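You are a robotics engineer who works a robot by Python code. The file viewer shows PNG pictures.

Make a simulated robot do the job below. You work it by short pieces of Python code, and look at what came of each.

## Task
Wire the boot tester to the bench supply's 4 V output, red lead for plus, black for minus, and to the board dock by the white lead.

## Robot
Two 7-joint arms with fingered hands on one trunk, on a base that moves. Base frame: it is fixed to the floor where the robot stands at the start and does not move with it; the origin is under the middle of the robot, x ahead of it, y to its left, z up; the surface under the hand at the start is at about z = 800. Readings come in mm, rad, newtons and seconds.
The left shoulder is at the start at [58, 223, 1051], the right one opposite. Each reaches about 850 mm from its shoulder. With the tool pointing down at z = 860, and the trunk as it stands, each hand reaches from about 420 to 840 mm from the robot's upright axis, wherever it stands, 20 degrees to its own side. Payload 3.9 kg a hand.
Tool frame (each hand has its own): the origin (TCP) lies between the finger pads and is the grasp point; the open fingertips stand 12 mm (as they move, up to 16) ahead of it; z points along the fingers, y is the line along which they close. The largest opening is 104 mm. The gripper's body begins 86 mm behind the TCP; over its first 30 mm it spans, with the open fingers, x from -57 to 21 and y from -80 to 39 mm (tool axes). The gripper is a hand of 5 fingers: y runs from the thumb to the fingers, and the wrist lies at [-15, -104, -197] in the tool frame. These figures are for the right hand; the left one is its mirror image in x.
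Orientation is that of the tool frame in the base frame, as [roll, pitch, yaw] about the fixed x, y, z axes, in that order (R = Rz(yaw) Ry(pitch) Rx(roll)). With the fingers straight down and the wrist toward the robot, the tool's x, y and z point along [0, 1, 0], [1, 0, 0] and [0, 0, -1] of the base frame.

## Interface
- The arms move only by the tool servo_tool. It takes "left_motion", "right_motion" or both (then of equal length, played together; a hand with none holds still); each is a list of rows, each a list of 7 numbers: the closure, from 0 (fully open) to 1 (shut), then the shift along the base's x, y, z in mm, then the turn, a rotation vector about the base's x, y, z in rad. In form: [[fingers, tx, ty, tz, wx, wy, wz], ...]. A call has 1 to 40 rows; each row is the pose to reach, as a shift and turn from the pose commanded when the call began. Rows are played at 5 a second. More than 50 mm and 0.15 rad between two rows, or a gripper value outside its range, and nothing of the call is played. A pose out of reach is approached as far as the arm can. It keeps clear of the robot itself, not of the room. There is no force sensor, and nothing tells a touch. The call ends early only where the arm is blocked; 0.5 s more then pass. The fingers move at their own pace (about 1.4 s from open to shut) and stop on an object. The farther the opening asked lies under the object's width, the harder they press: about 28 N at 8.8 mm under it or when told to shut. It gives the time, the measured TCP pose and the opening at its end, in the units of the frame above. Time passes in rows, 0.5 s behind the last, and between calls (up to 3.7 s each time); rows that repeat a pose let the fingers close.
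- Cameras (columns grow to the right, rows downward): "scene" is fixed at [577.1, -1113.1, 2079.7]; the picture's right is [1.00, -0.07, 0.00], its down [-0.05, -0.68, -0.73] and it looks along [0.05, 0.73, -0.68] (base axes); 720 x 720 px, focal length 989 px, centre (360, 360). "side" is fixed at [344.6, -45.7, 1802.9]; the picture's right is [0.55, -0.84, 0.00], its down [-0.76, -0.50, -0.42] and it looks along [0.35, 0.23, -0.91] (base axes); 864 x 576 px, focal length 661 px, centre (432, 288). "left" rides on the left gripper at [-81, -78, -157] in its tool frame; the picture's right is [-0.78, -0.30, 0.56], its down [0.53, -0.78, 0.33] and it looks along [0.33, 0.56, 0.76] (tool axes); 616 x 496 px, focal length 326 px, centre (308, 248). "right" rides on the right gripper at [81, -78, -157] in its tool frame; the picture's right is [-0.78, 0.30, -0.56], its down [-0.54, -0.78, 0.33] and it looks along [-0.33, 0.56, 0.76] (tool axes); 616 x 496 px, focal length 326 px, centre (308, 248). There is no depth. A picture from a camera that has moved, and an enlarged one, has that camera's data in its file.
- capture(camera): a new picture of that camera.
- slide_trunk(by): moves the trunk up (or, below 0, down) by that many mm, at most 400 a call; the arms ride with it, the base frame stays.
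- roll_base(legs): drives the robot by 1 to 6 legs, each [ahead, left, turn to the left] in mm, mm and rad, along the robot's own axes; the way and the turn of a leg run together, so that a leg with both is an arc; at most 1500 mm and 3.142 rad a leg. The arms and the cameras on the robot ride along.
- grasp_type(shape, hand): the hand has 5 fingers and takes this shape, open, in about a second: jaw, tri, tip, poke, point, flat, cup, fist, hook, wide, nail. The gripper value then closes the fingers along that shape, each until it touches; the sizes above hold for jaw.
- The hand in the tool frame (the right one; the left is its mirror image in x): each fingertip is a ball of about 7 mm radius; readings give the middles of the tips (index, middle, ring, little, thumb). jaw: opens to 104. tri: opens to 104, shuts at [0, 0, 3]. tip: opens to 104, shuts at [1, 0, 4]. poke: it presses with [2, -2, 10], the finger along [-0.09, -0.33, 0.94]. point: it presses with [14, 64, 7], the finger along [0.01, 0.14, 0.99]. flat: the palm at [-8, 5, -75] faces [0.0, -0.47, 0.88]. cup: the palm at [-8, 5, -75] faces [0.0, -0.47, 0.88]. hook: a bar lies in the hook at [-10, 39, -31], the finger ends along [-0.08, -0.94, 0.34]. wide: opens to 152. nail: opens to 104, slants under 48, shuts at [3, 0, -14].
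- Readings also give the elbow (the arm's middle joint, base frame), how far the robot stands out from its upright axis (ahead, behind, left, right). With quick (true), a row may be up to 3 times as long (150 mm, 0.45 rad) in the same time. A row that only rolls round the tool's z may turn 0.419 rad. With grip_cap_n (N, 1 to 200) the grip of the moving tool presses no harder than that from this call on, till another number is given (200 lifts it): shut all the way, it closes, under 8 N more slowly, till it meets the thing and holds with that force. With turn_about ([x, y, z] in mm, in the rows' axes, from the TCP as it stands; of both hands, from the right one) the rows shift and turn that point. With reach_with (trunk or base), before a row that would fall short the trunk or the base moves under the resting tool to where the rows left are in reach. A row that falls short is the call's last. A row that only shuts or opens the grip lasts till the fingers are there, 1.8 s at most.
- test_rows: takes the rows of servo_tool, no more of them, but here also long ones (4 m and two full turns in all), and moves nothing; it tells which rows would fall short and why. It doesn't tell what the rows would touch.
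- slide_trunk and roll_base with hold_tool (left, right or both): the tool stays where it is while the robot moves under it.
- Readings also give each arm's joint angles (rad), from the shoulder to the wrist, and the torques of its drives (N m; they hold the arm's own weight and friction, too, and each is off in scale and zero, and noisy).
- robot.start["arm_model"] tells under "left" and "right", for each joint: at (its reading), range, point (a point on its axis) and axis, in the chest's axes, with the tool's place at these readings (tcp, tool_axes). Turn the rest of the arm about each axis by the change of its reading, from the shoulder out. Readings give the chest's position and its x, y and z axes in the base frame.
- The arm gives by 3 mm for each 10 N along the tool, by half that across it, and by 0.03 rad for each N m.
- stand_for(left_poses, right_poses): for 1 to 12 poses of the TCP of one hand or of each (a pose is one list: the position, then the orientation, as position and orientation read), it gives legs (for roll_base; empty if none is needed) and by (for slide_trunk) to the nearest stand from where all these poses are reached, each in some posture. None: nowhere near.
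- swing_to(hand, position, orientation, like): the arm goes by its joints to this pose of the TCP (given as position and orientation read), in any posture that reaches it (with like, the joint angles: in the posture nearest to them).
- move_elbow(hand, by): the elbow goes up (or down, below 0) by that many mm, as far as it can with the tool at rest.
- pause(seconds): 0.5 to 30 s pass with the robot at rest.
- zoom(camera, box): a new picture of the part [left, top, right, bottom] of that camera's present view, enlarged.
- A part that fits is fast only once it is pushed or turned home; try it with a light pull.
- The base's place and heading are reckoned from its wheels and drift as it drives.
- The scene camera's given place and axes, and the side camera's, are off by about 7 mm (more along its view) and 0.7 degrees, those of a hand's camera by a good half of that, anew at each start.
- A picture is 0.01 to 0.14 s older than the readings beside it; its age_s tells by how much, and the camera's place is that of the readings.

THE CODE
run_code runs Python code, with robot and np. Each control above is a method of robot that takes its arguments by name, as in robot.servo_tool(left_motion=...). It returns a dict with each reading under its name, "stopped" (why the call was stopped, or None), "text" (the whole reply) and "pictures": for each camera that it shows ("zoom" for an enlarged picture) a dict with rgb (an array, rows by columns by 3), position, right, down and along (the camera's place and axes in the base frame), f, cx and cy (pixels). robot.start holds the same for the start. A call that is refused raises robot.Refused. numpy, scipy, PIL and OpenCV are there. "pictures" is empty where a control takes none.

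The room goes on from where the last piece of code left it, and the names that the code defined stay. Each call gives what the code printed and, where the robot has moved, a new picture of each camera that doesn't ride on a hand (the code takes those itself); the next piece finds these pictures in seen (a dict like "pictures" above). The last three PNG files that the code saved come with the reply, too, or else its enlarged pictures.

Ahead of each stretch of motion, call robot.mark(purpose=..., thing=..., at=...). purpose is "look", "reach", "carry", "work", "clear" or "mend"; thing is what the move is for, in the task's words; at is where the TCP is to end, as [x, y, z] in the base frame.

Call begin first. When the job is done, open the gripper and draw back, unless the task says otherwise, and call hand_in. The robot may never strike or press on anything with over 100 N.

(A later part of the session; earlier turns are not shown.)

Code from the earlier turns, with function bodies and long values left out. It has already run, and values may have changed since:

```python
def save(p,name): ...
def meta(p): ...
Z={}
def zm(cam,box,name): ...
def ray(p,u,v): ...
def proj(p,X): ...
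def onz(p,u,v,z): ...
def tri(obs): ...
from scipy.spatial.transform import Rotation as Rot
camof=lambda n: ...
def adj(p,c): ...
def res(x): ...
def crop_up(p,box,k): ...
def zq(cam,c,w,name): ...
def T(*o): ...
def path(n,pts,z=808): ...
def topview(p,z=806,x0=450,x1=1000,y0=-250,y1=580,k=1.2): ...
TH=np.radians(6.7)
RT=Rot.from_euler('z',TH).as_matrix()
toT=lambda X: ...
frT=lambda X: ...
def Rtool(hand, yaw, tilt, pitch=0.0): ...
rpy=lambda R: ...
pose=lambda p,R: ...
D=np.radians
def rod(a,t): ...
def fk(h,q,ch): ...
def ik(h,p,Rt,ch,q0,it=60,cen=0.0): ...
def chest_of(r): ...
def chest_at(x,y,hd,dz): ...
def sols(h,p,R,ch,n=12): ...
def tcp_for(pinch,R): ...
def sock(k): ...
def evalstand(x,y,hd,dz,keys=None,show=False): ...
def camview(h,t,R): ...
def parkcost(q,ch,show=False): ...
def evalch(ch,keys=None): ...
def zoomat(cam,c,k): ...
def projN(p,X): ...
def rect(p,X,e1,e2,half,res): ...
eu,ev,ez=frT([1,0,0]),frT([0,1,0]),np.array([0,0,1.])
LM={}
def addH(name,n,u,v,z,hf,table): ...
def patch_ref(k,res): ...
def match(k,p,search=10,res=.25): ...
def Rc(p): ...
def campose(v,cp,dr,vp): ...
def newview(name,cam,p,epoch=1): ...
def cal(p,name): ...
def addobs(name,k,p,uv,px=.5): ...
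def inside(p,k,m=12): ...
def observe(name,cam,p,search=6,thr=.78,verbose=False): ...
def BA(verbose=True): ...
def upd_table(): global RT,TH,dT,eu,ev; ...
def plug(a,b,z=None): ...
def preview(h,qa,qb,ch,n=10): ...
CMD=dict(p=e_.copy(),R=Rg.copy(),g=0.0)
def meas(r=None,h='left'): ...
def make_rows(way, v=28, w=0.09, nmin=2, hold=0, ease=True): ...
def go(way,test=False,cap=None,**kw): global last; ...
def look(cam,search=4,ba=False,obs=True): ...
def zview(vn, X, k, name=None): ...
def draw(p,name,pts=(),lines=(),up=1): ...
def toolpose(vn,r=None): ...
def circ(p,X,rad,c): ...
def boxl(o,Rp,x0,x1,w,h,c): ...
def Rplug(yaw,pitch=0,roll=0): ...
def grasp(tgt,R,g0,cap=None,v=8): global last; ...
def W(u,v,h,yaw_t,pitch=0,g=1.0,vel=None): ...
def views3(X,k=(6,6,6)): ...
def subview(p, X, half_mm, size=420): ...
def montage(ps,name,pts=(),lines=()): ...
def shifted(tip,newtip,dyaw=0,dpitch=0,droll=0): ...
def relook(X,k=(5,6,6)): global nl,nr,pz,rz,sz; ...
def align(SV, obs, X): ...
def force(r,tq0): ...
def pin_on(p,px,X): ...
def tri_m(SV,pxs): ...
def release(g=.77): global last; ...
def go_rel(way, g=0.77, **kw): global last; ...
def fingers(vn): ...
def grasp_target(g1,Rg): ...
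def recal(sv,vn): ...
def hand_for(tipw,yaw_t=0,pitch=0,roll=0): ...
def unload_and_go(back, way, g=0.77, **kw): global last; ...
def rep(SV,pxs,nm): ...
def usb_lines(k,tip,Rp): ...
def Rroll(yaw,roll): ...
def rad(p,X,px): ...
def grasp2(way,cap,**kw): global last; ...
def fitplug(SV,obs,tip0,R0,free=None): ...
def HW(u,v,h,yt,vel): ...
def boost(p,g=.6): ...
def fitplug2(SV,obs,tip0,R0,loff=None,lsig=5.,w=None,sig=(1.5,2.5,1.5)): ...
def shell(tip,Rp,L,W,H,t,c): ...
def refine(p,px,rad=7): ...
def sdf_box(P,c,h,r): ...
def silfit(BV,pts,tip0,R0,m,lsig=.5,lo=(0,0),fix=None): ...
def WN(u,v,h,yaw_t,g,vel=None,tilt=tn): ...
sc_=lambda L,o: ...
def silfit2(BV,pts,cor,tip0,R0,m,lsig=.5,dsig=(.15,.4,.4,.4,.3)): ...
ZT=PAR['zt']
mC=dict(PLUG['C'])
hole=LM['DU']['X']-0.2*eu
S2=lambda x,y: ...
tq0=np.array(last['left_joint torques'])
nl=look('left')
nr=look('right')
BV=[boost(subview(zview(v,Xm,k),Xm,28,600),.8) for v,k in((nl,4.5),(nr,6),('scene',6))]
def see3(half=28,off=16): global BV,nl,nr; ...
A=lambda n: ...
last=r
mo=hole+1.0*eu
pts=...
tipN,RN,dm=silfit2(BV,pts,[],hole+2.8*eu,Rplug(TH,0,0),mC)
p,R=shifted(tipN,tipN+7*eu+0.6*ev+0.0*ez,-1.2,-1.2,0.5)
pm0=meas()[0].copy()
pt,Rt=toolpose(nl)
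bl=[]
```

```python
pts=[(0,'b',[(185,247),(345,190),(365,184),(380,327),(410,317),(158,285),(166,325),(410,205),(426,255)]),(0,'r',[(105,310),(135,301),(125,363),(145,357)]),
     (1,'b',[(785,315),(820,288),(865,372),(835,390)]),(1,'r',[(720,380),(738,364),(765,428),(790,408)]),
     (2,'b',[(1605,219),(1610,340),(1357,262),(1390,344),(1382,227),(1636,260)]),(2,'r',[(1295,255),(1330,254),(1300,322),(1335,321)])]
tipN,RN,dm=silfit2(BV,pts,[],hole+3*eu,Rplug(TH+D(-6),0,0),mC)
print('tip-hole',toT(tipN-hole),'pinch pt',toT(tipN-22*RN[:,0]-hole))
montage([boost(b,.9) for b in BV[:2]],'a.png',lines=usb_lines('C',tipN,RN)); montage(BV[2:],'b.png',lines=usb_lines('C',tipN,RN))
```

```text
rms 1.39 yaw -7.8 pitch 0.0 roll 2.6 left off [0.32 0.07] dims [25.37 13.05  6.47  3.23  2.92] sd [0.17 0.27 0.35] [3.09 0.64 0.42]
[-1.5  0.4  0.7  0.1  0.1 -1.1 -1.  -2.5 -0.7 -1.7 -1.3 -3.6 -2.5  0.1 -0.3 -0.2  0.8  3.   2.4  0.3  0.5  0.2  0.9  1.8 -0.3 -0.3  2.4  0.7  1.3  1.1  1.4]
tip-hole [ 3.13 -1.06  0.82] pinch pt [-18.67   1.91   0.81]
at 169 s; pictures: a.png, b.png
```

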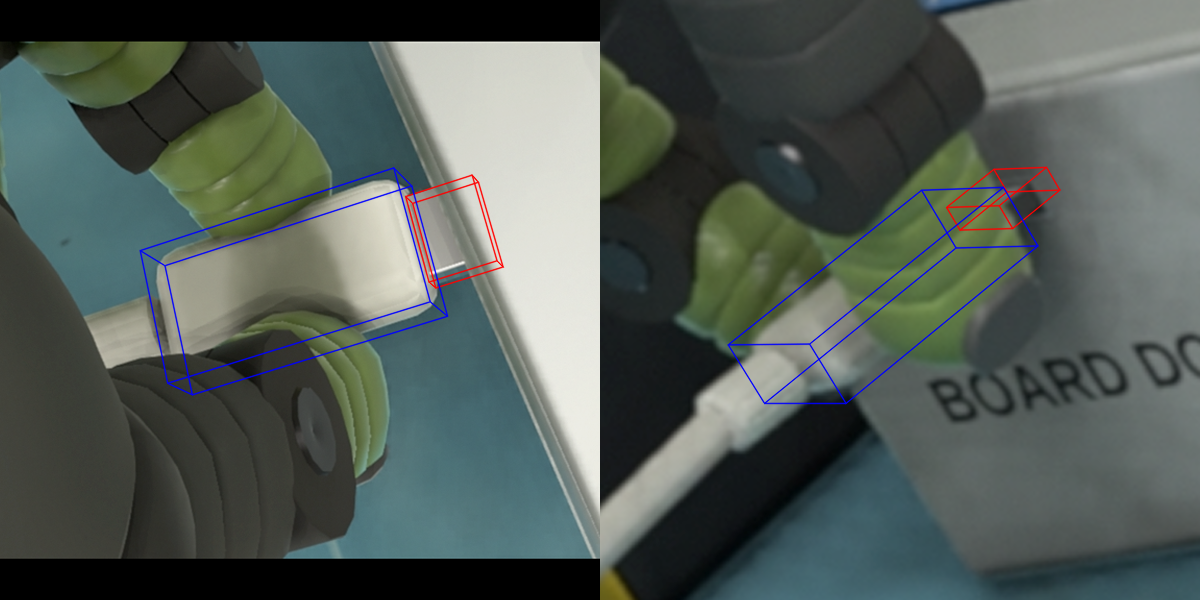

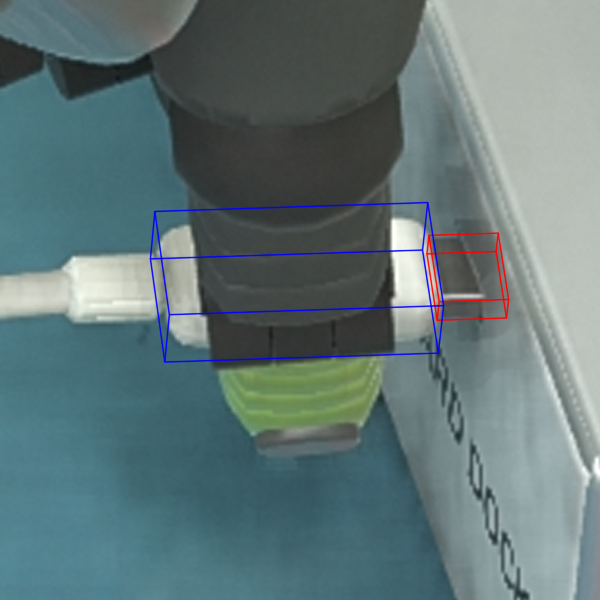

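```python
Pn=tipN-22*RN[:,0]
p,R=shifted(Pn,Pn-2.0*ev-0.3*ez+0.8*eu,6,0,0)
p2=p+2.2*eu-0.2*ev
print(toT(p-CMD['p']))
way=[(p,R,1.0,1.0),(p2,R,1.0,1.0)]
go(way,test=True,w=.04)
pm0=meas()[0].copy()
r=go(way,w=.04,hold=1)
print('moved',toT(meas()[0]-pm0))
see3()
pt,Rt=toolpose(nl)
bl=[]
for nm,b in (('index',last['left_fingertips'][0]),('thumb',last['left_fingertips'][4])):
    X=pt+Rt@np.array(b); bl.append((X,(255,0,255))); print(nm,'table',toT(X-hole))
print(force(last,tq0))
montage([boost(b,.9) for b in BV[:2]],'a.png',bl); montage(BV[2:],'b.png',bl)
```

```text
[ 0.73 -1.94 -0.3 ]
7 rows: every row is in reach
left fingertips at the last pose, as now bent (base frame): [[829.0, 89.0, 841.0], [807.0, 75.0, 900.0], [791.0, 69.0, 903.0], [778.0, 64.0, 905.0], [831.0, 67.0, 843.0]]
8 rows; t 170.2 stopped None | pos [825.1  78.  845.8] err(table) [-4.65 -0.22  0.43] rot err deg [ 0.18  0.25 -0.09] open 7.4
  q [1.421, 0.241, -1.595, 0.946, -2.265, 1.665, -0.724] elbow [ 529.   45. 1096.] tips [-1.3, 11.1, 4.2] [-0.2, -11.0, 2.5] tq [22.31, -1.39, 4.74, 0.66, -2.02, -1.71, 0.23]
moved [ 3.22 -3.58 -0.1 ]
Lv91 landmarks 5
Rv92 landmarks 17
index table [-12.57   9.48  -0.9 ]
thumb table [-11.83 -12.56   1.6 ]
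(array([10.63, -0.13,  0.59]), array([ 0.  ,  0.22, -0.12,  0.25,  0.01,  0.  ,  0.03]))
at 170 s; pictures: scene, side, a.png, b.png
```

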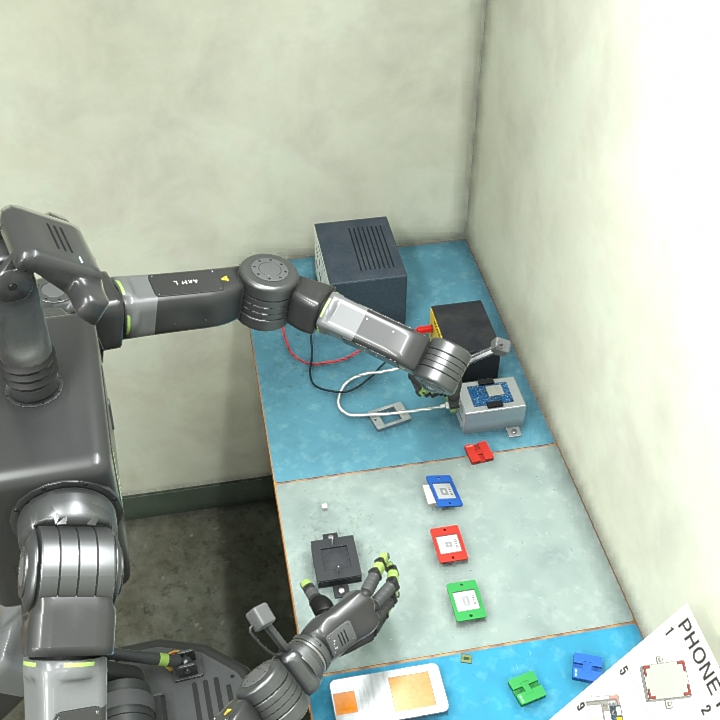

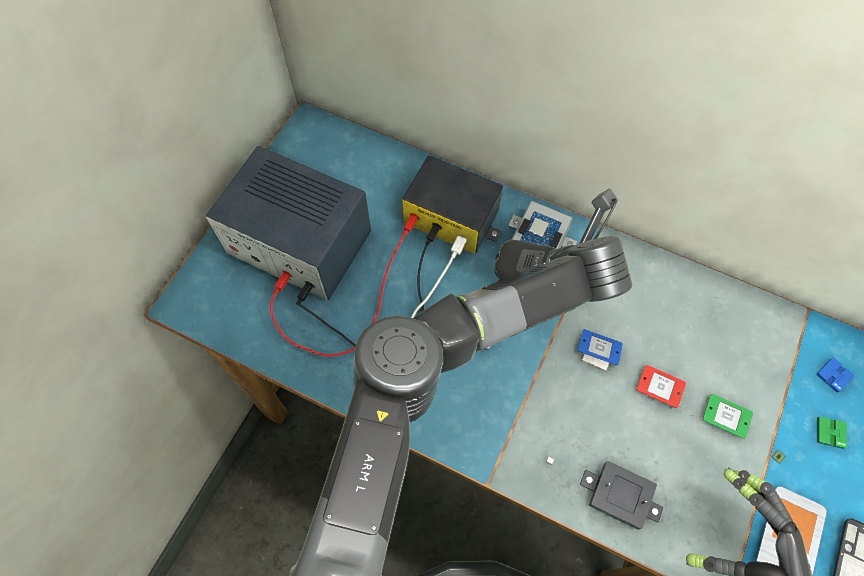

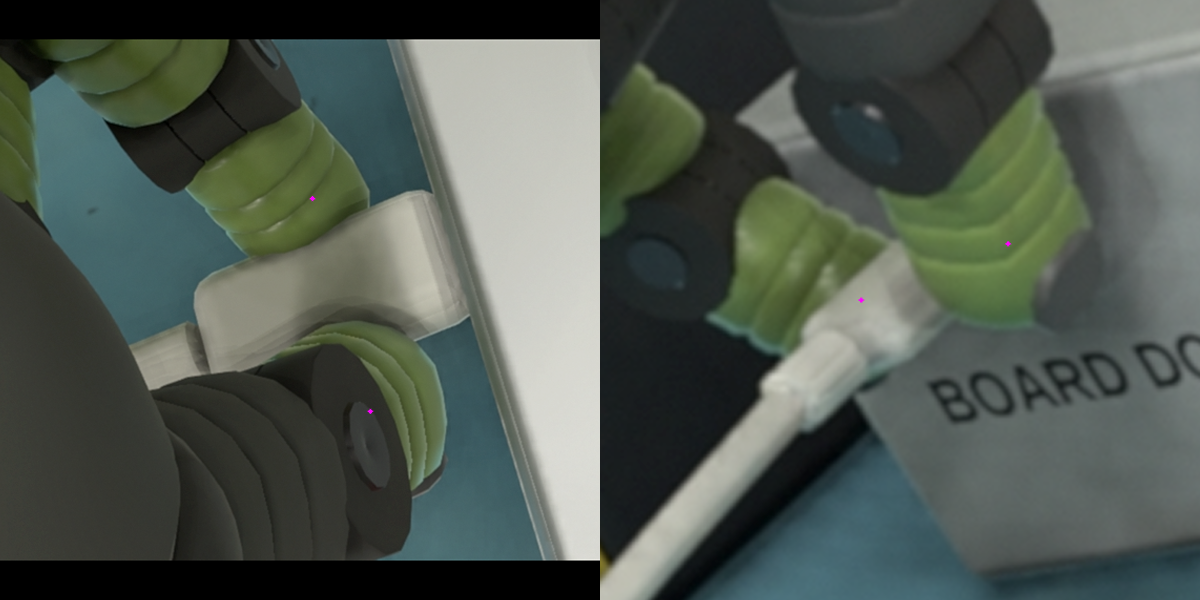

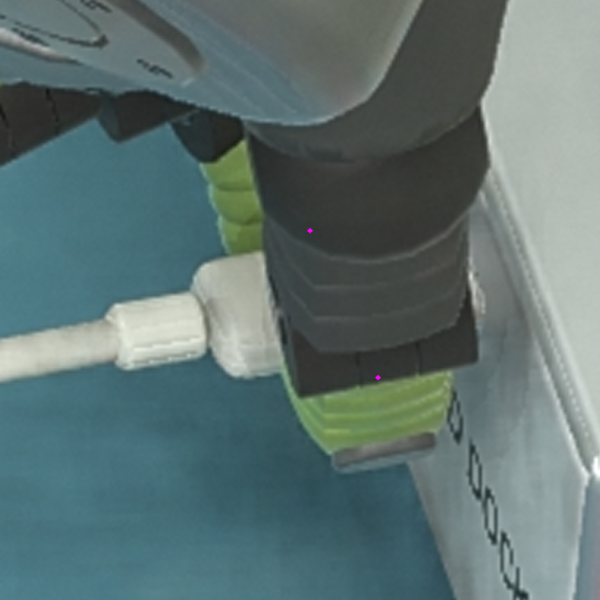

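```python
pts=[(0,'b',[(225,268),(385,200),(408,192),(440,331),(455,325),(195,300),(203,345)]),(0,'r',[(150,336),(175,326)]),
     (1,'b',[(825,304),(875,259),(890,371),(930,335)]),(1,'r',[(780,362),(798,345),(835,405),(852,388)]),
     (2,'b',[(1445,254),(1455,376),(1392,285),(1415,364)]),(2,'r',[(1340,301),(1370,295),(1345,366),(1380,361)])]
tipN,RN,dm=silfit2(BV,pts,[],hole+6.5*eu,Rplug(TH,0,0),mC)
print('tip-hole',toT(tipN-hole),'rear',toT(tipN-(6.5+dm[0])*RN[:,0]-hole))
montage([boost(b,.9) for b in BV[:2]],'a.png',lines=usb_lines('C',tipN,RN)); montage(BV[2:],'b.png',lines=usb_lines('C',tipN,RN))
```

```text
rms 0.38 yaw 3.2 pitch -0.7 roll -3.9 left off [-0.01  0.01] dims [25.61 12.87  6.74  2.65  3.11] sd [0.2  0.24 0.41] [2.98 0.76 0.41]
[ 0.4  0.3 -0.1  0.1  0.1 -0.6  0.5 -0.2 -0.  -0.1  0.2  0.9  0.1  0.5  0.1  0.5 -0.7 -0.6 -0.6 -0.  -0.2 -0.1  0.   0.   0.1]
tip-hole [6.47 0.1  0.05] rear [-25.59  -1.71   0.43]
at 170 s; pictures: a.png, b.png
```

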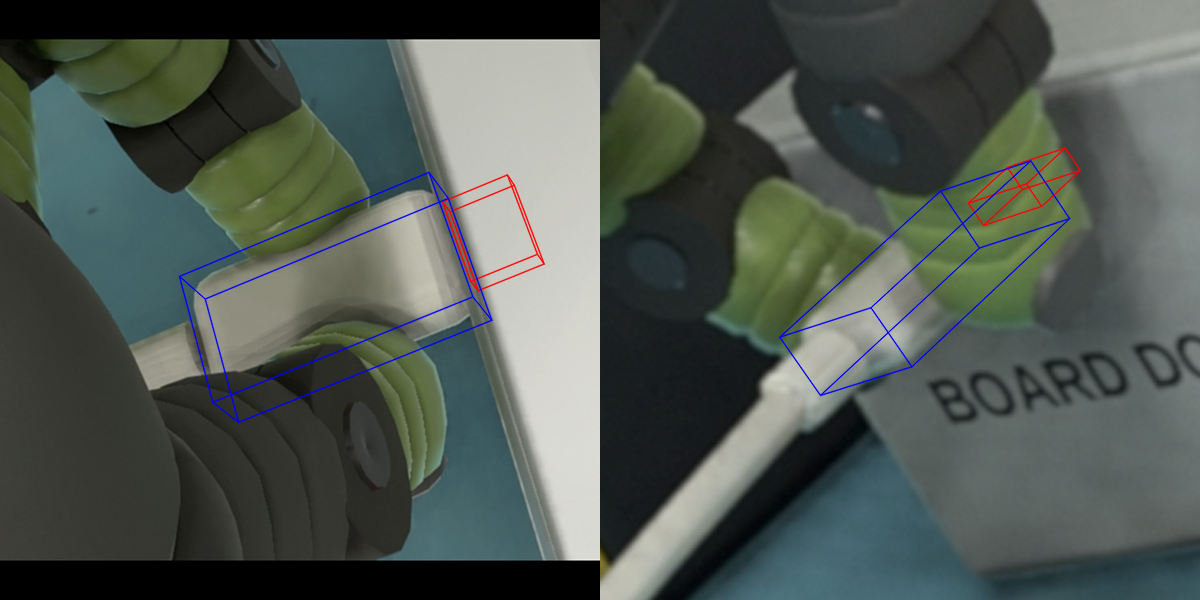

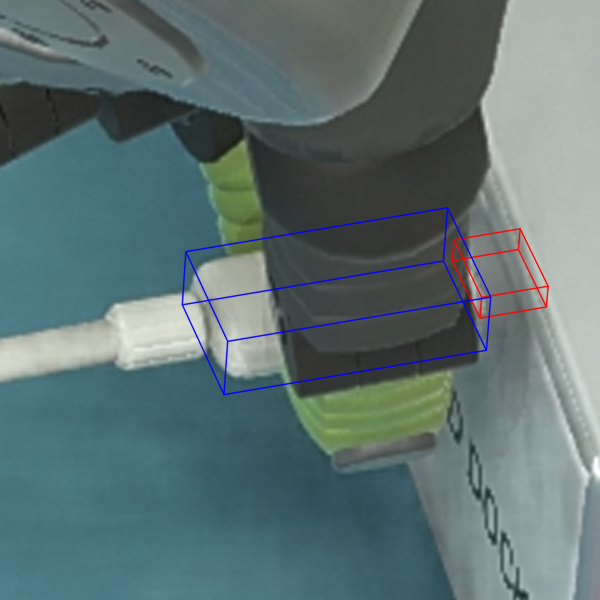

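```python
Xs=frT([772,-174,ZT+9])
SV=[subview(zview(v,Xs,5),Xs,60,600) for v in ('side','scene',nr)]
montage(SV[:2],'a.png'); montage(SV[2:],'b.png')
Xr=frT([760,-275,ZT+9])
SV2=[subview(zview(v,Xr,5),Xr,60,500) for v in ('side','scene',nr)]
montage(SV2,'c.png')
```

```text
at 170 s; pictures: a.png, b.png, c.png
```

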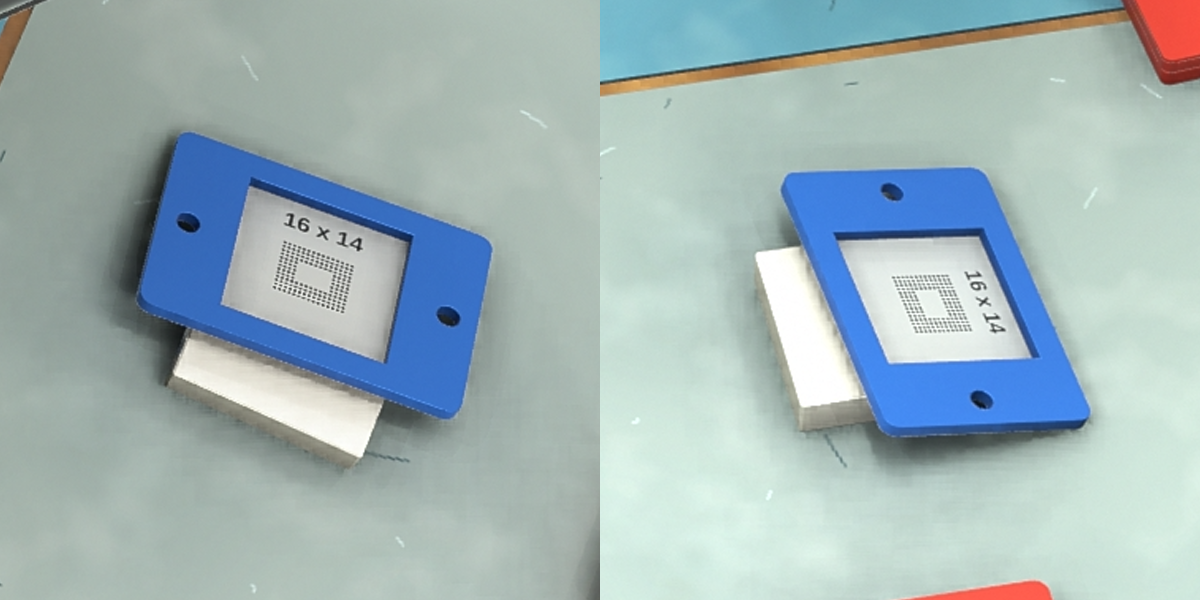

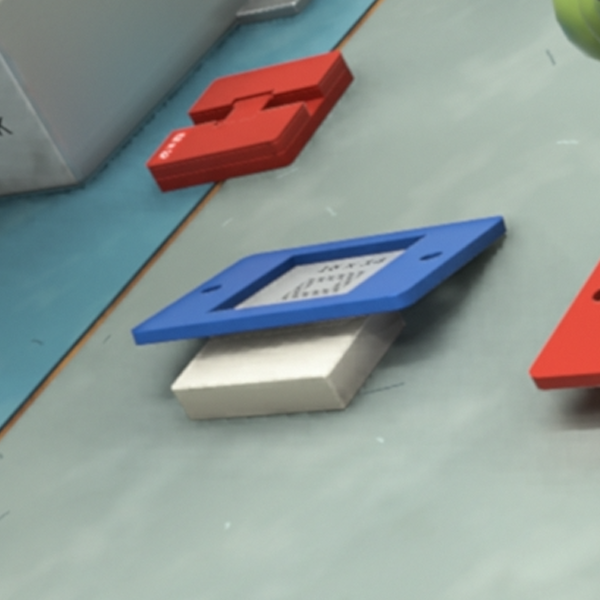

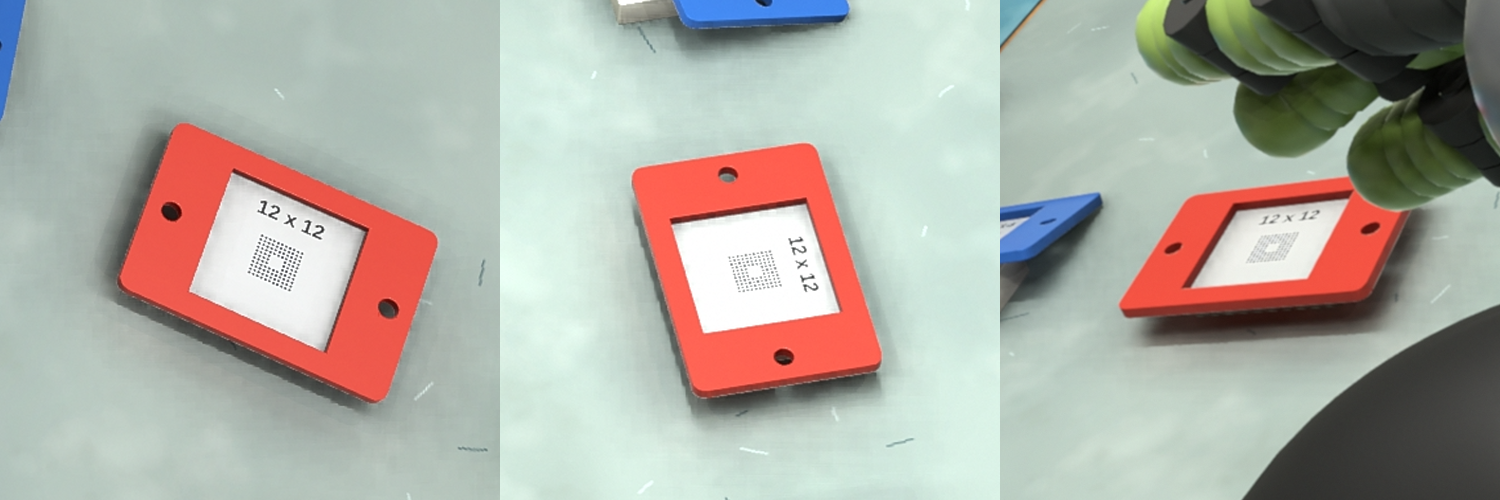

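```python
cs={'hL':[(188,222),(891,192),(1411,289)],'hR':[(448,316),(981,400),(1631,256)],
'fl':[(250,177),(984,228),(1492,257)],'fr':[(413,236),(1040,358),(1623,236)],'nr':[(385,364),(887,363),(1557,297)],'nl':[(221,304),(834,233),(1411,309)],
'bl':[(172,373),(756,251),(1371,388)],'br':[(360,457),(800,406),(1527,377)],'br0':[(354,468),(801,430),(1543,407)]}
SP={}
for k,v in cs.items():
    X,e=tri_m(SV,v); SP[k]=X; print(k,(toT(X)-[0,0,ZT]).round(1),e)
sy=SP['hL']-SP['hR']; sy/=np.linalg.norm(sy); sx=(SP['fl']+SP['fr']-SP['nl']-SP['nr']); sx-=sy*(sx@sy); sx/=np.linalg.norm(sx); Rs=np.c_[sx,sy,np.cross(sx,sy)]
Cs=np.mean([SP[k] for k in('hL','hR','fl','fr','nr','nl')],0)-1.5*Rs[:,2]
es=Rot.from_matrix(RT.T@Rs).as_euler('ZYX',degrees=True); print('centre',toT(Cs)-[0,0,ZT],es)
ln=boxl(Cs,Rs,-22,22,68,3,(255,255,0))
montage(SV[:2],'a.png',lines=ln); montage(SV[2:],'b.png',lines=ln)
print('right cam',toT(cal(Z[nr],nr)['position']), 'right tcp',toT(last['right_position']))
```

```text
hL [ 776.6 -147.9   10.9] [0.1, 0.2, 0.1]
hR [ 781.8 -201.8    9.4] [0.1, 0.2, 0.1]
fl [ 793.9 -156.     5.4] [0.1, 0.2, 0.2]
fr [ 796.6 -189.9    5. ] [0.2, 0.5, 0.7]
nr [ 765.1 -193.5   13. ] [0.1, 1.2, 1.3]
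nl [ 761.8 -160.    15.4] [0.5, 0.4, 0.9]
bl [ 746.5 -156.5    8.7] [0.2, 0.2, 0.2]
br [ 746.6 -196.1    8.3] [0.2, 0.3, 0.2]
br0 [ 746.7 -196.4    1.2] [0.3, 0.1, 0.3]
centre [ 778.9  -174.85    8.41] [ 5.93 15.71  1.68]
right cam [ 467.8  -487.59 1015.27] right tcp [ 578.56 -372.89  910.7 ]
at 170 s; pictures: a.png, b.png
```

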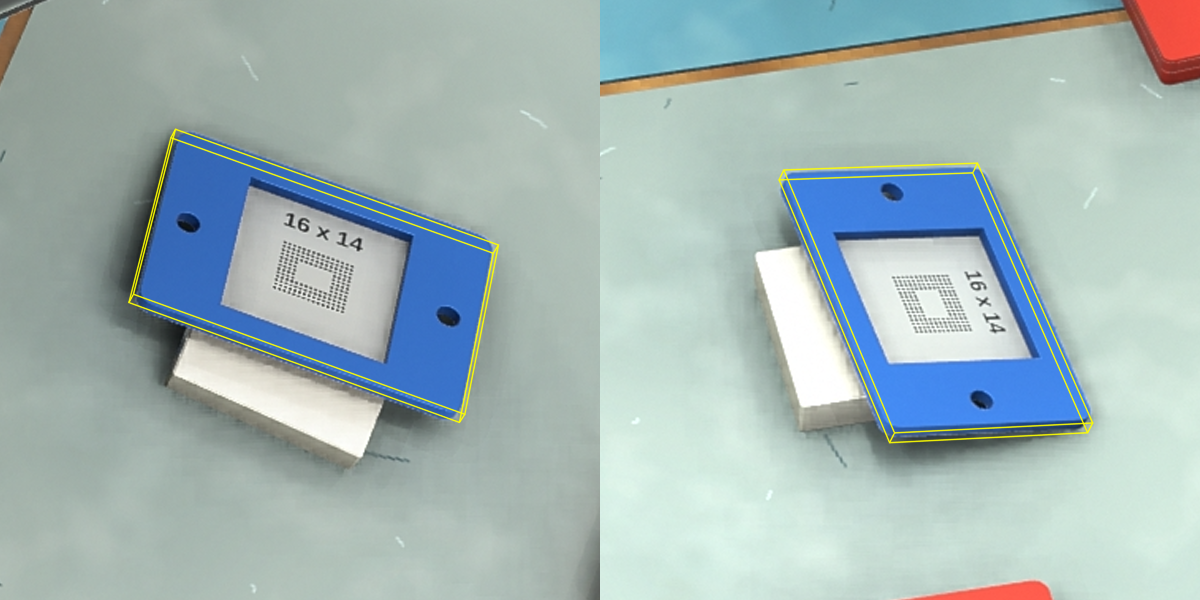

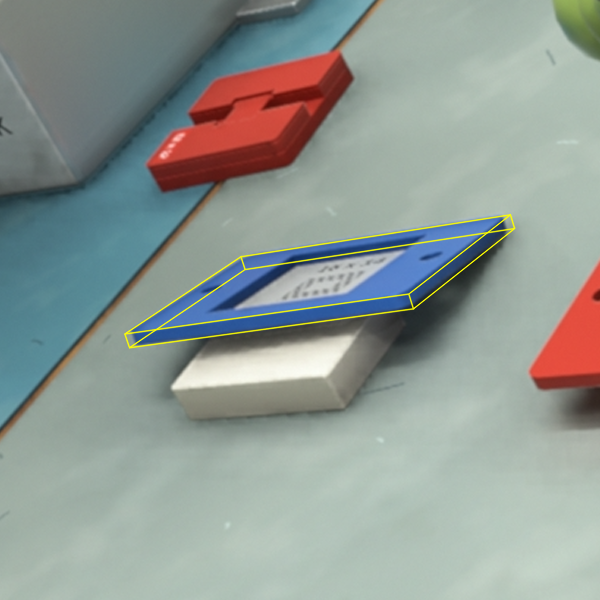

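```python
Ps=Cs-8*Rs[:,0]
hs=toT(Ps)
back=-7.0*eu+2.4*ev
p0=CMD['p']+back; R0_=CMD['R'].copy()
Rst=Rtool('left',TH+D(5.9),D(8))
pst=Ps-Rst@np.array([-1,-.7,3.0])
way=[(p0+14*ez-3*eu,R0_,.68,10),(p0+38*ez-16*eu-18*ev,R0_,.5,20),(pst+48*ez+45*ev+8*eu,Rst,.28,30),(pst+16*ez,Rst,.2,22)]
robot.mark(purpose='clear',thing='white lead',at=[float(x) for x in p0+38*ez-16*eu-18*ev])
# first the light pull, as a check that it holds, and let go
unload_and_go(back,way[:2],g=.76)
X=hole-14*eu
BV=[subview(zview(v,X,6),X,28,600) for v in ('scene','side')]
nr=look('right'); BV.append(subview(zview(nr,X,6),X,28,600))
montage(BV[:2],'a.png'); montage(BV[2:],'b.png')
```

```text
every row is in reach
9 rows; t 173.3 stopped None | pos [808.   60.5 883.7] err(table) [-0.6  -0.09  0.33] rot [ 0.23 -0.2  -0.1 ] open 49.4 q [1.473, 0.293, -1.576, 1.129, -2.234, 1.784, -0.653] elbow [ 525.   61. 1112.]
Rv93 landmarks 17
at 173 s; pictures: scene, side, a.png, b.png
```

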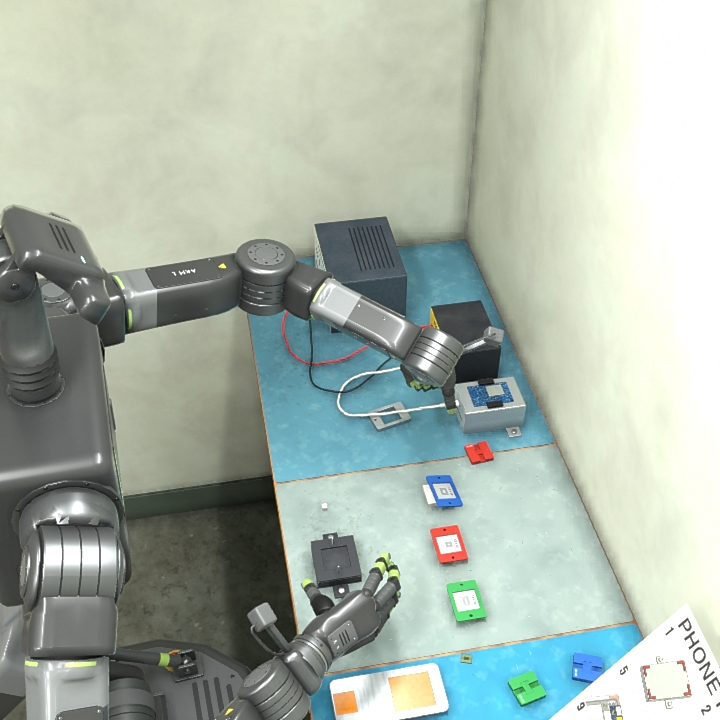

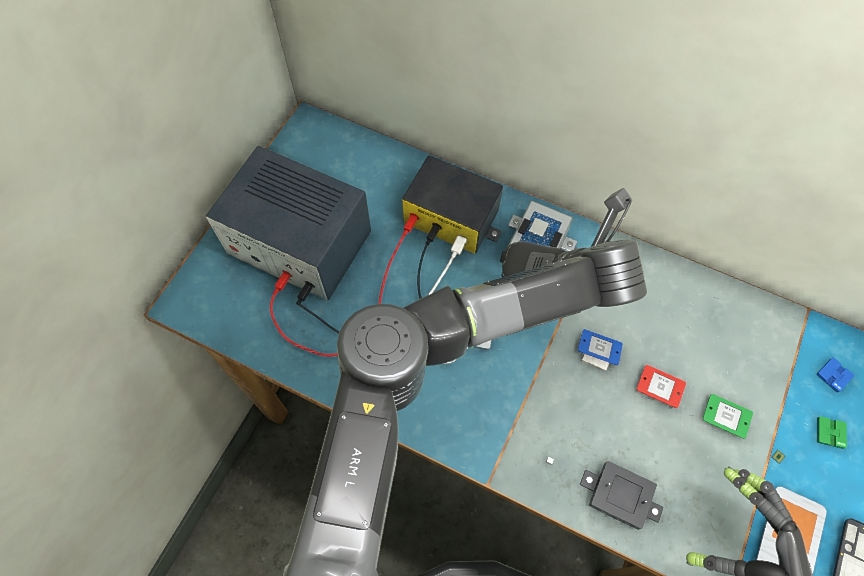

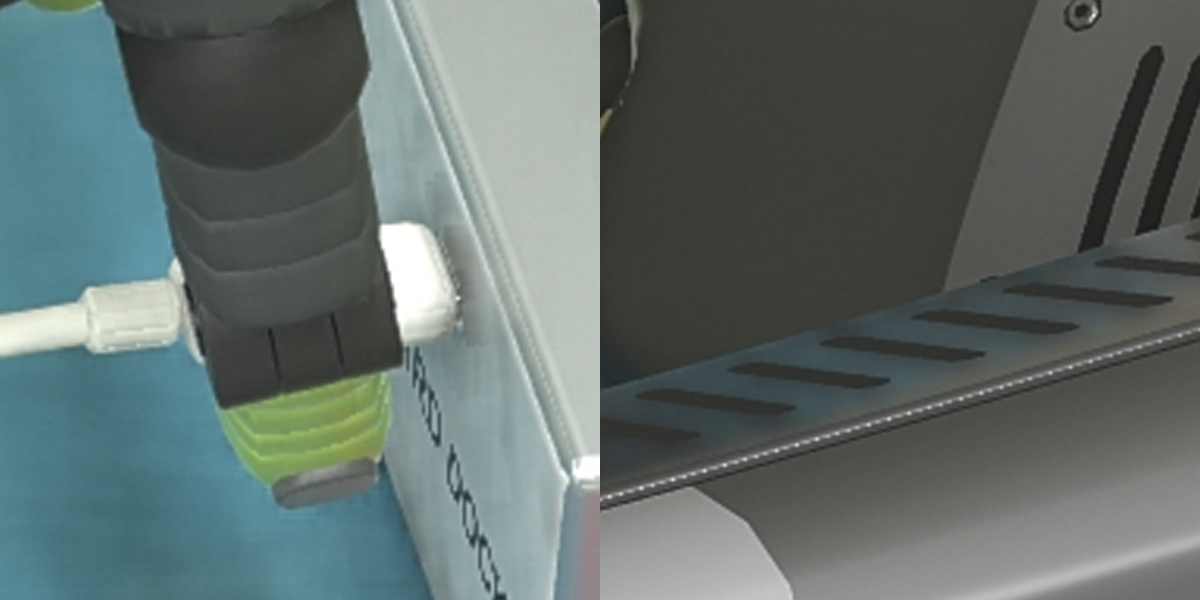

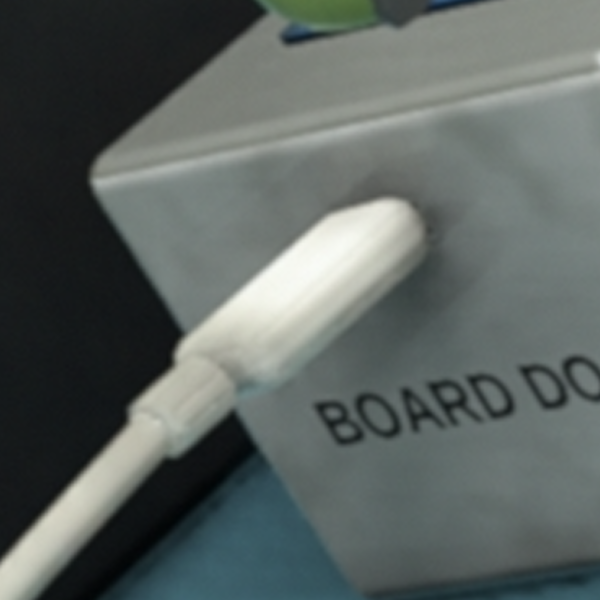

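```python
see3()
montage(BV[:2],'a.png'); montage(BV[2:],'b.png')
Q=[subview(zview(v,hole,6),hole,10,500) for v in (nl,nr,'scene')]
montage(Q,'c.png')
```

```text
Lv94 landmarks 5
Rv95 landmarks 17
at 173 s; pictures: a.png, b.png, c.png
```

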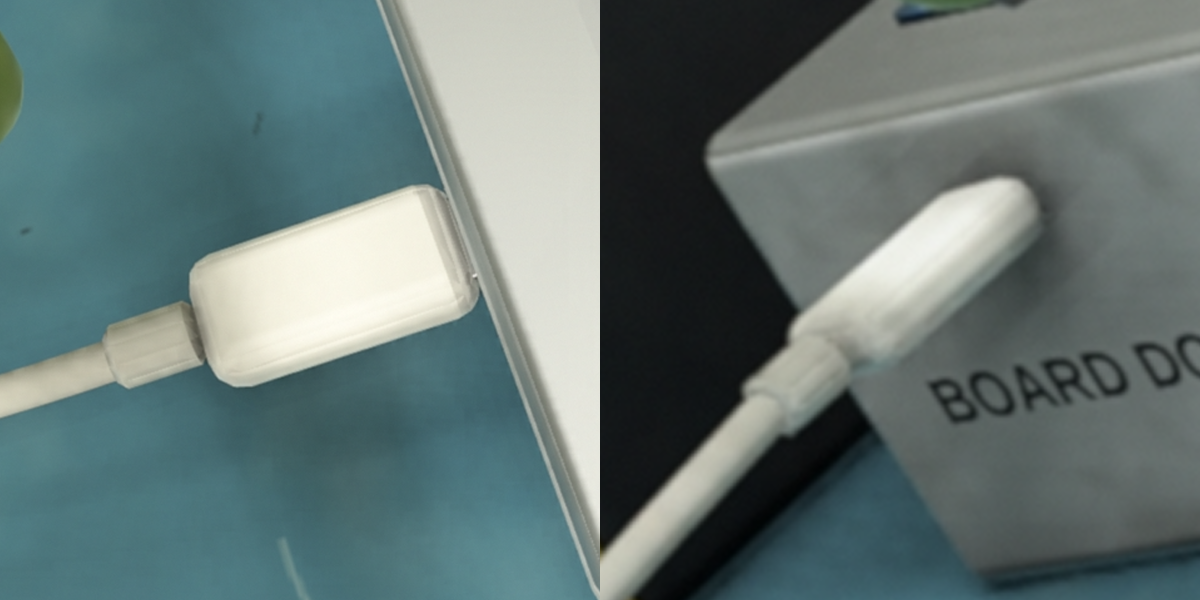

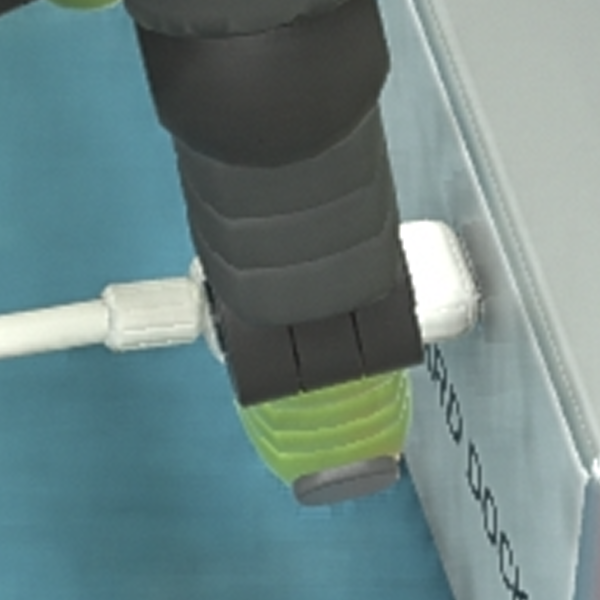

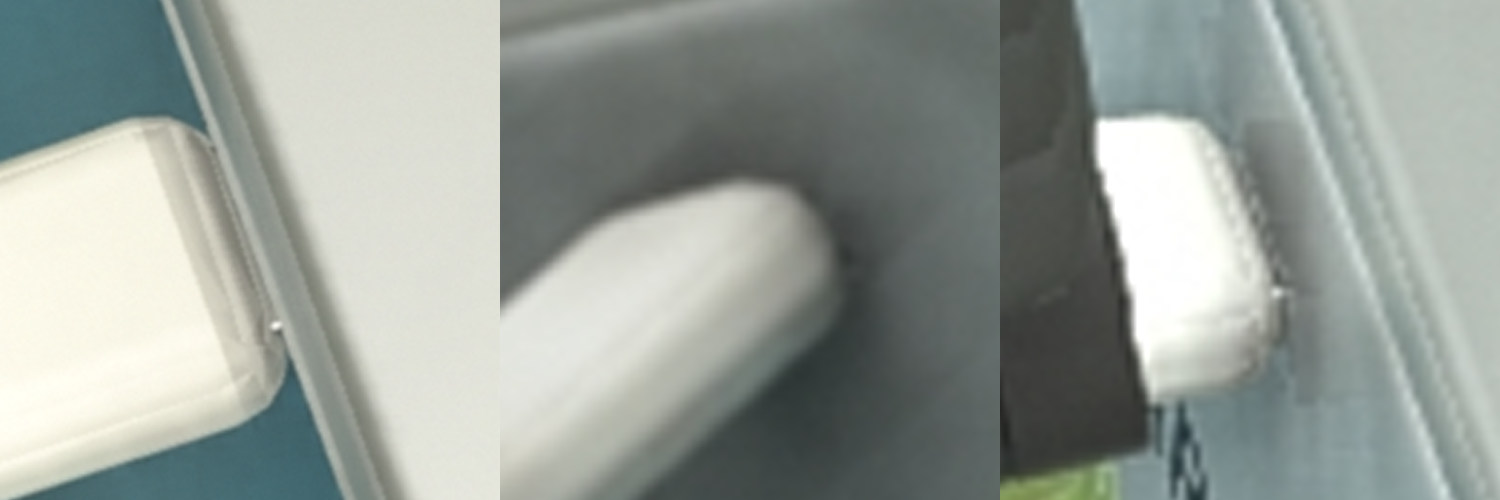

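```python
pts=[(0,'b',[(230,247),(320,216),(390,191),(280,377),(370,348),(440,326),(190,295),(208,355),(472,309),(430,186)]),(0,'r',[(130,318),(165,306),(150,382),(180,372)]),
     (1,'b',[(830,290),(910,220),(930,332),(1010,259),(1041,215),(975,183),(795,327)]),(1,'r',[(760,369),(778,352),(815,416),(836,396)]),
     (2,'b',[(1620,221),(1640,342),(1663,246),(1676,310)]),(2,'r',[(1335,282),(1370,278),(1335,349),(1375,344)])]
tipN,RN,dm=silfit2(BV,pts,[],hole+6.2*eu,Rplug(TH,0,0),mC)
print('tip-hole',toT(tipN-hole),'rear',toT(tipN-(6.5+dm[0])*RN[:,0]-hole))
montage(BV[:2],'a.png',lines=usb_lines('C',tipN,RN))
Q=[subview(zview(v,hole,6),hole,5,600) for v in (nl,'scene')]
montage(Q,'c.png',pts=[(hole-4.15*ev+1.3*ez,(255,0,0)),(hole-4.15*ev+1.3*ez-1*eu,(0,0,255))])
```

```text
rms 0.68 yaw -1.1 pitch 0.2 roll -2.7 left off [-0.24  0.06] dims [25.63 12.84  6.77  2.73  3.11] sd [0.12 0.2  0.22] [2.3  0.42 0.26]
[ 0.3  0.2  0.2  0.3  0.2  0.2  0.1 -0.   0.3 -0.   0.1 -0.1 -0.1 -0.2 -0.  -0.4  0.4  1.1 -1.5  0.4  0.3  0.6  0.7 -0.   0.3 -1.3 -2.9  1.  -0.5 -0.4 -0.4
  0.2  0.1]
tip-hole [ 6.18 -0.23  0.46] rear [-25.94   0.37   0.37]
at 173 s; pictures: a.png, c.png
```

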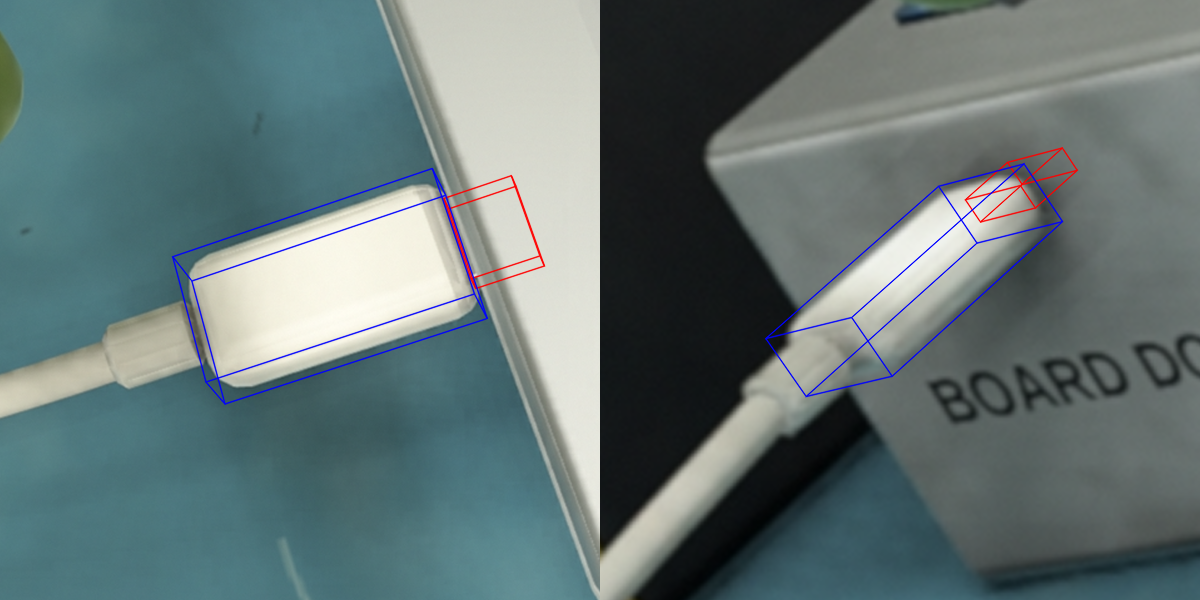

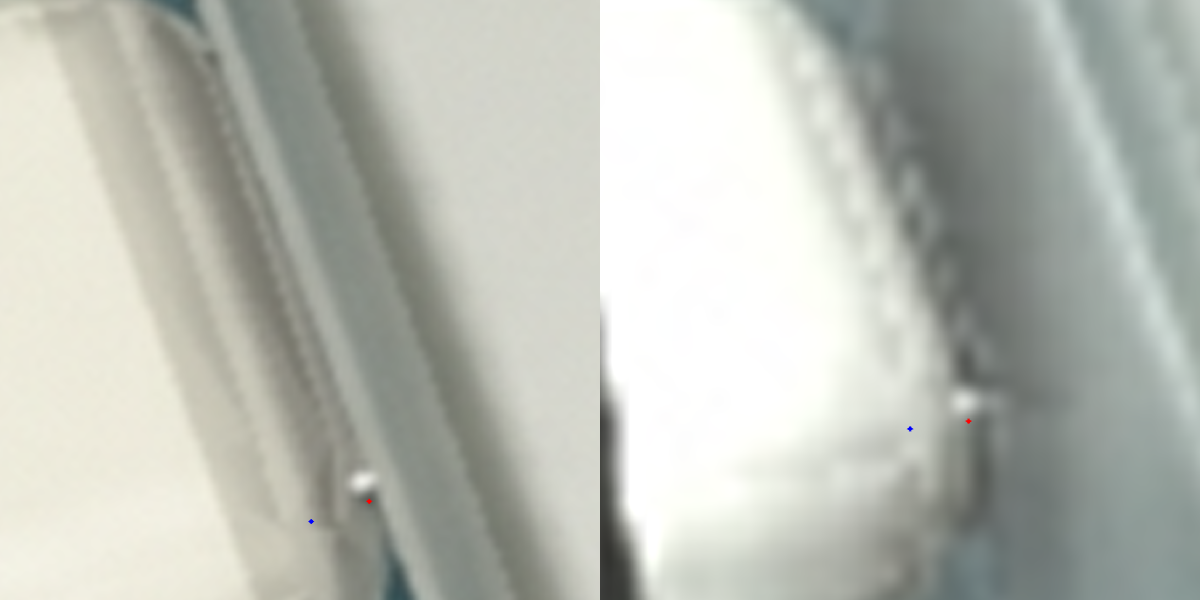

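```python
way=[(pst+58*ez+60*ev+14*eu,Rst,.3,32),(pst+15*ez,Rst,.2,24)]
rows=go(way,test=True)
print([ (toT(CMD['p']+np.array(r_[1:4]))-[0,0,ZT]).round().tolist() for r_ in rows])
print(toT(np.array(last['right_fingertips'])@meas(last,'right')[1].T+np.array(last['right_position'])) if False else '')
s=ik('left',pst,Rst,chest_of(last),np.array(last['left_joint angles']),cen=0); print(s[0],s[1],[toT(x).round() for x in s[3]])
Rend=Rtool('left',TH,D(23.7)); pend=frT([751,-176,ZT+10.5])-Rend@np.array([-1,-.7,3.0])
s=ik('left',pend,Rend,chest_of(last),s[0],cen=0); print(s[0],s[1],[toT(x).round() for x in s[3]])
pr,Rr_=meas(last,'right'); print([toT(pr+Rr_@np.array(f)).round() for f in last['right_fingertips']])
```

```text
8 rows: every row is in reach
left fingertips at the last pose, as now bent (base frame): [[778.0, -56.0, 825.0], [771.0, -95.0, 875.0], [754.0, -102.0, 880.0], [743.0, -105.0, 886.0], [792.0, -121.0, 826.0]]
[[807.0, -41.0, 82.0], [798.0, -68.0, 80.0], [789.0, -96.0, 76.0], [783.0, -119.0, 70.0], [777.0, -140.0, 61.0], [773.0, -158.0, 48.0], [770.0, -171.0, 34.0], [770.0, -175.0, 28.0]]

[ 1.35 -0.12 -1.62  0.79 -2.22  1.83 -0.58] 0.006870037129341157 [array([ 220., -111., 1158.]), array([ 214.,  -42., 1158.]), array([ 309.,  -45., 1133.]), array([ 529.,  -74., 1072.]), array([ 606., -132., 1049.]), array([ 738., -283., 1007.]), array([ 741., -250.,  964.])]
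[ 1.33  0.06 -1.71  1.28 -2.39  1.83 -0.26] 0.038314983344817595 [array([ 220., -111., 1158.]), array([ 214.,  -42., 1158.]), array([ 307.,  -28., 1130.]), array([ 526.,  -16., 1061.]), array([ 580.,  -94., 1035.]), array([ 656., -280.,  988.]), array([ 673., -247.,  948.])]
[array([ 636., -371.,  931.]), array([ 641., -377.,  916.]), array([ 645., -387.,  902.]), array([ 644., -409.,  896.]), array([ 525., -370.,  894.])]
at 173 s; pictures: scene, side
```

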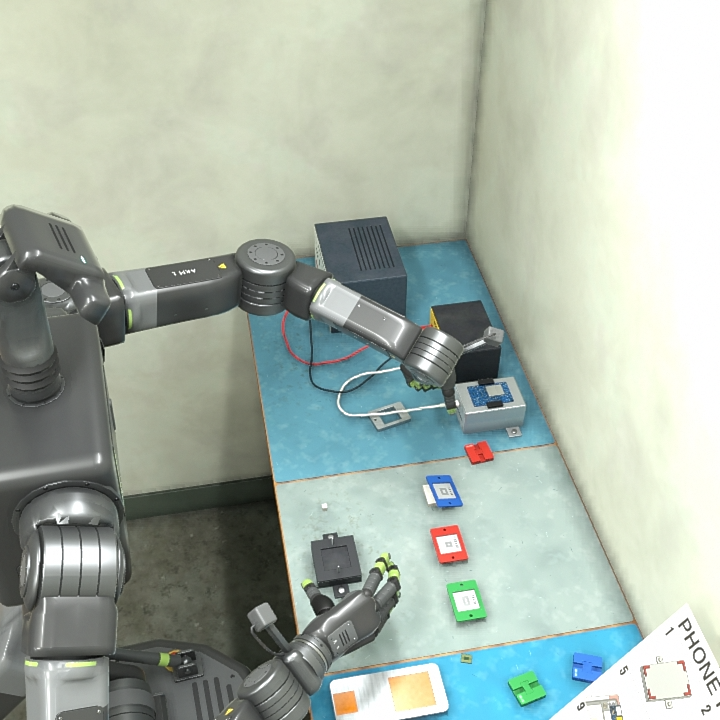

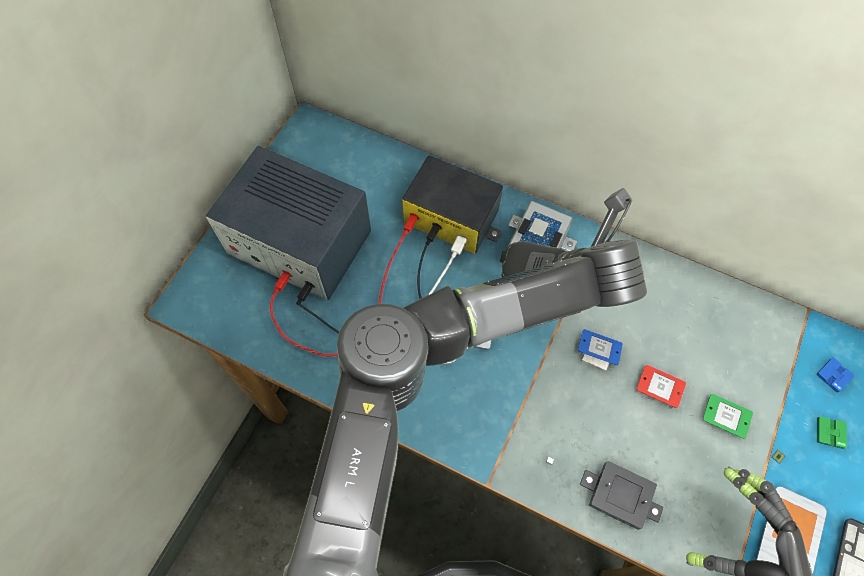

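```python
robot.mark(purpose='mend',thing='blue stencil, slid off its block by the red lead',at=[float(x) for x in pst])
r=go(way)
nl=look('left'); nr=look('right'); BA(False)
pt,Rt=toolpose(nl); print('cal-meas',toT(pt-meas()[0]))
bl=[]
for nm,b in (('index',last['left_fingertips'][0]),('thumb',last['left_fingertips'][4])):
    X=pt+Rt@np.array(b); bl.append((X,(255,0,255))); print(nm,'in stencil frame',Rs.T@(X-Cs),'table',toT(X)-[0,0,ZT])
SV=[subview(zview(v,Xs,k),Xs,65,600) for v,k in ((nl,2),(nr,4),('scene',5))]
montage(SV[:2],'a.png',bl,ln); montage(SV[2:],'b.png',bl,ln)
```

```text
8 rows; t 175.3 stopped None | pos [783.5 -89.7 829.9] err(table) [-1.26 -1.85  0.75] rot err deg [ 0.11 -0.06 -0.03] open 85.6
  q [1.384, -0.098, -1.627, 0.846, -2.189, 1.868, -0.564] elbow [ 534.  -64. 1079.] tips [-0.1, 49.5, 4.6] [0.4, -49.9, 2.9] tq [17.3, -2.44, 3.23, 1.36, -0.42, 0.34, -0.07]
Lv96 landmarks 14
Rv97 landmarks 16
cal-meas [-0.03  1.11  0.11]
index in stencil frame [-13.77  49.97  11.72] table [ 764.14 -126.5    24.83]
thumb in stencil frame [-14.94 -49.35  15.78] table [ 773.6  -225.46   26.25]
at 175 s; pictures: scene, side, a.png, b.png
```

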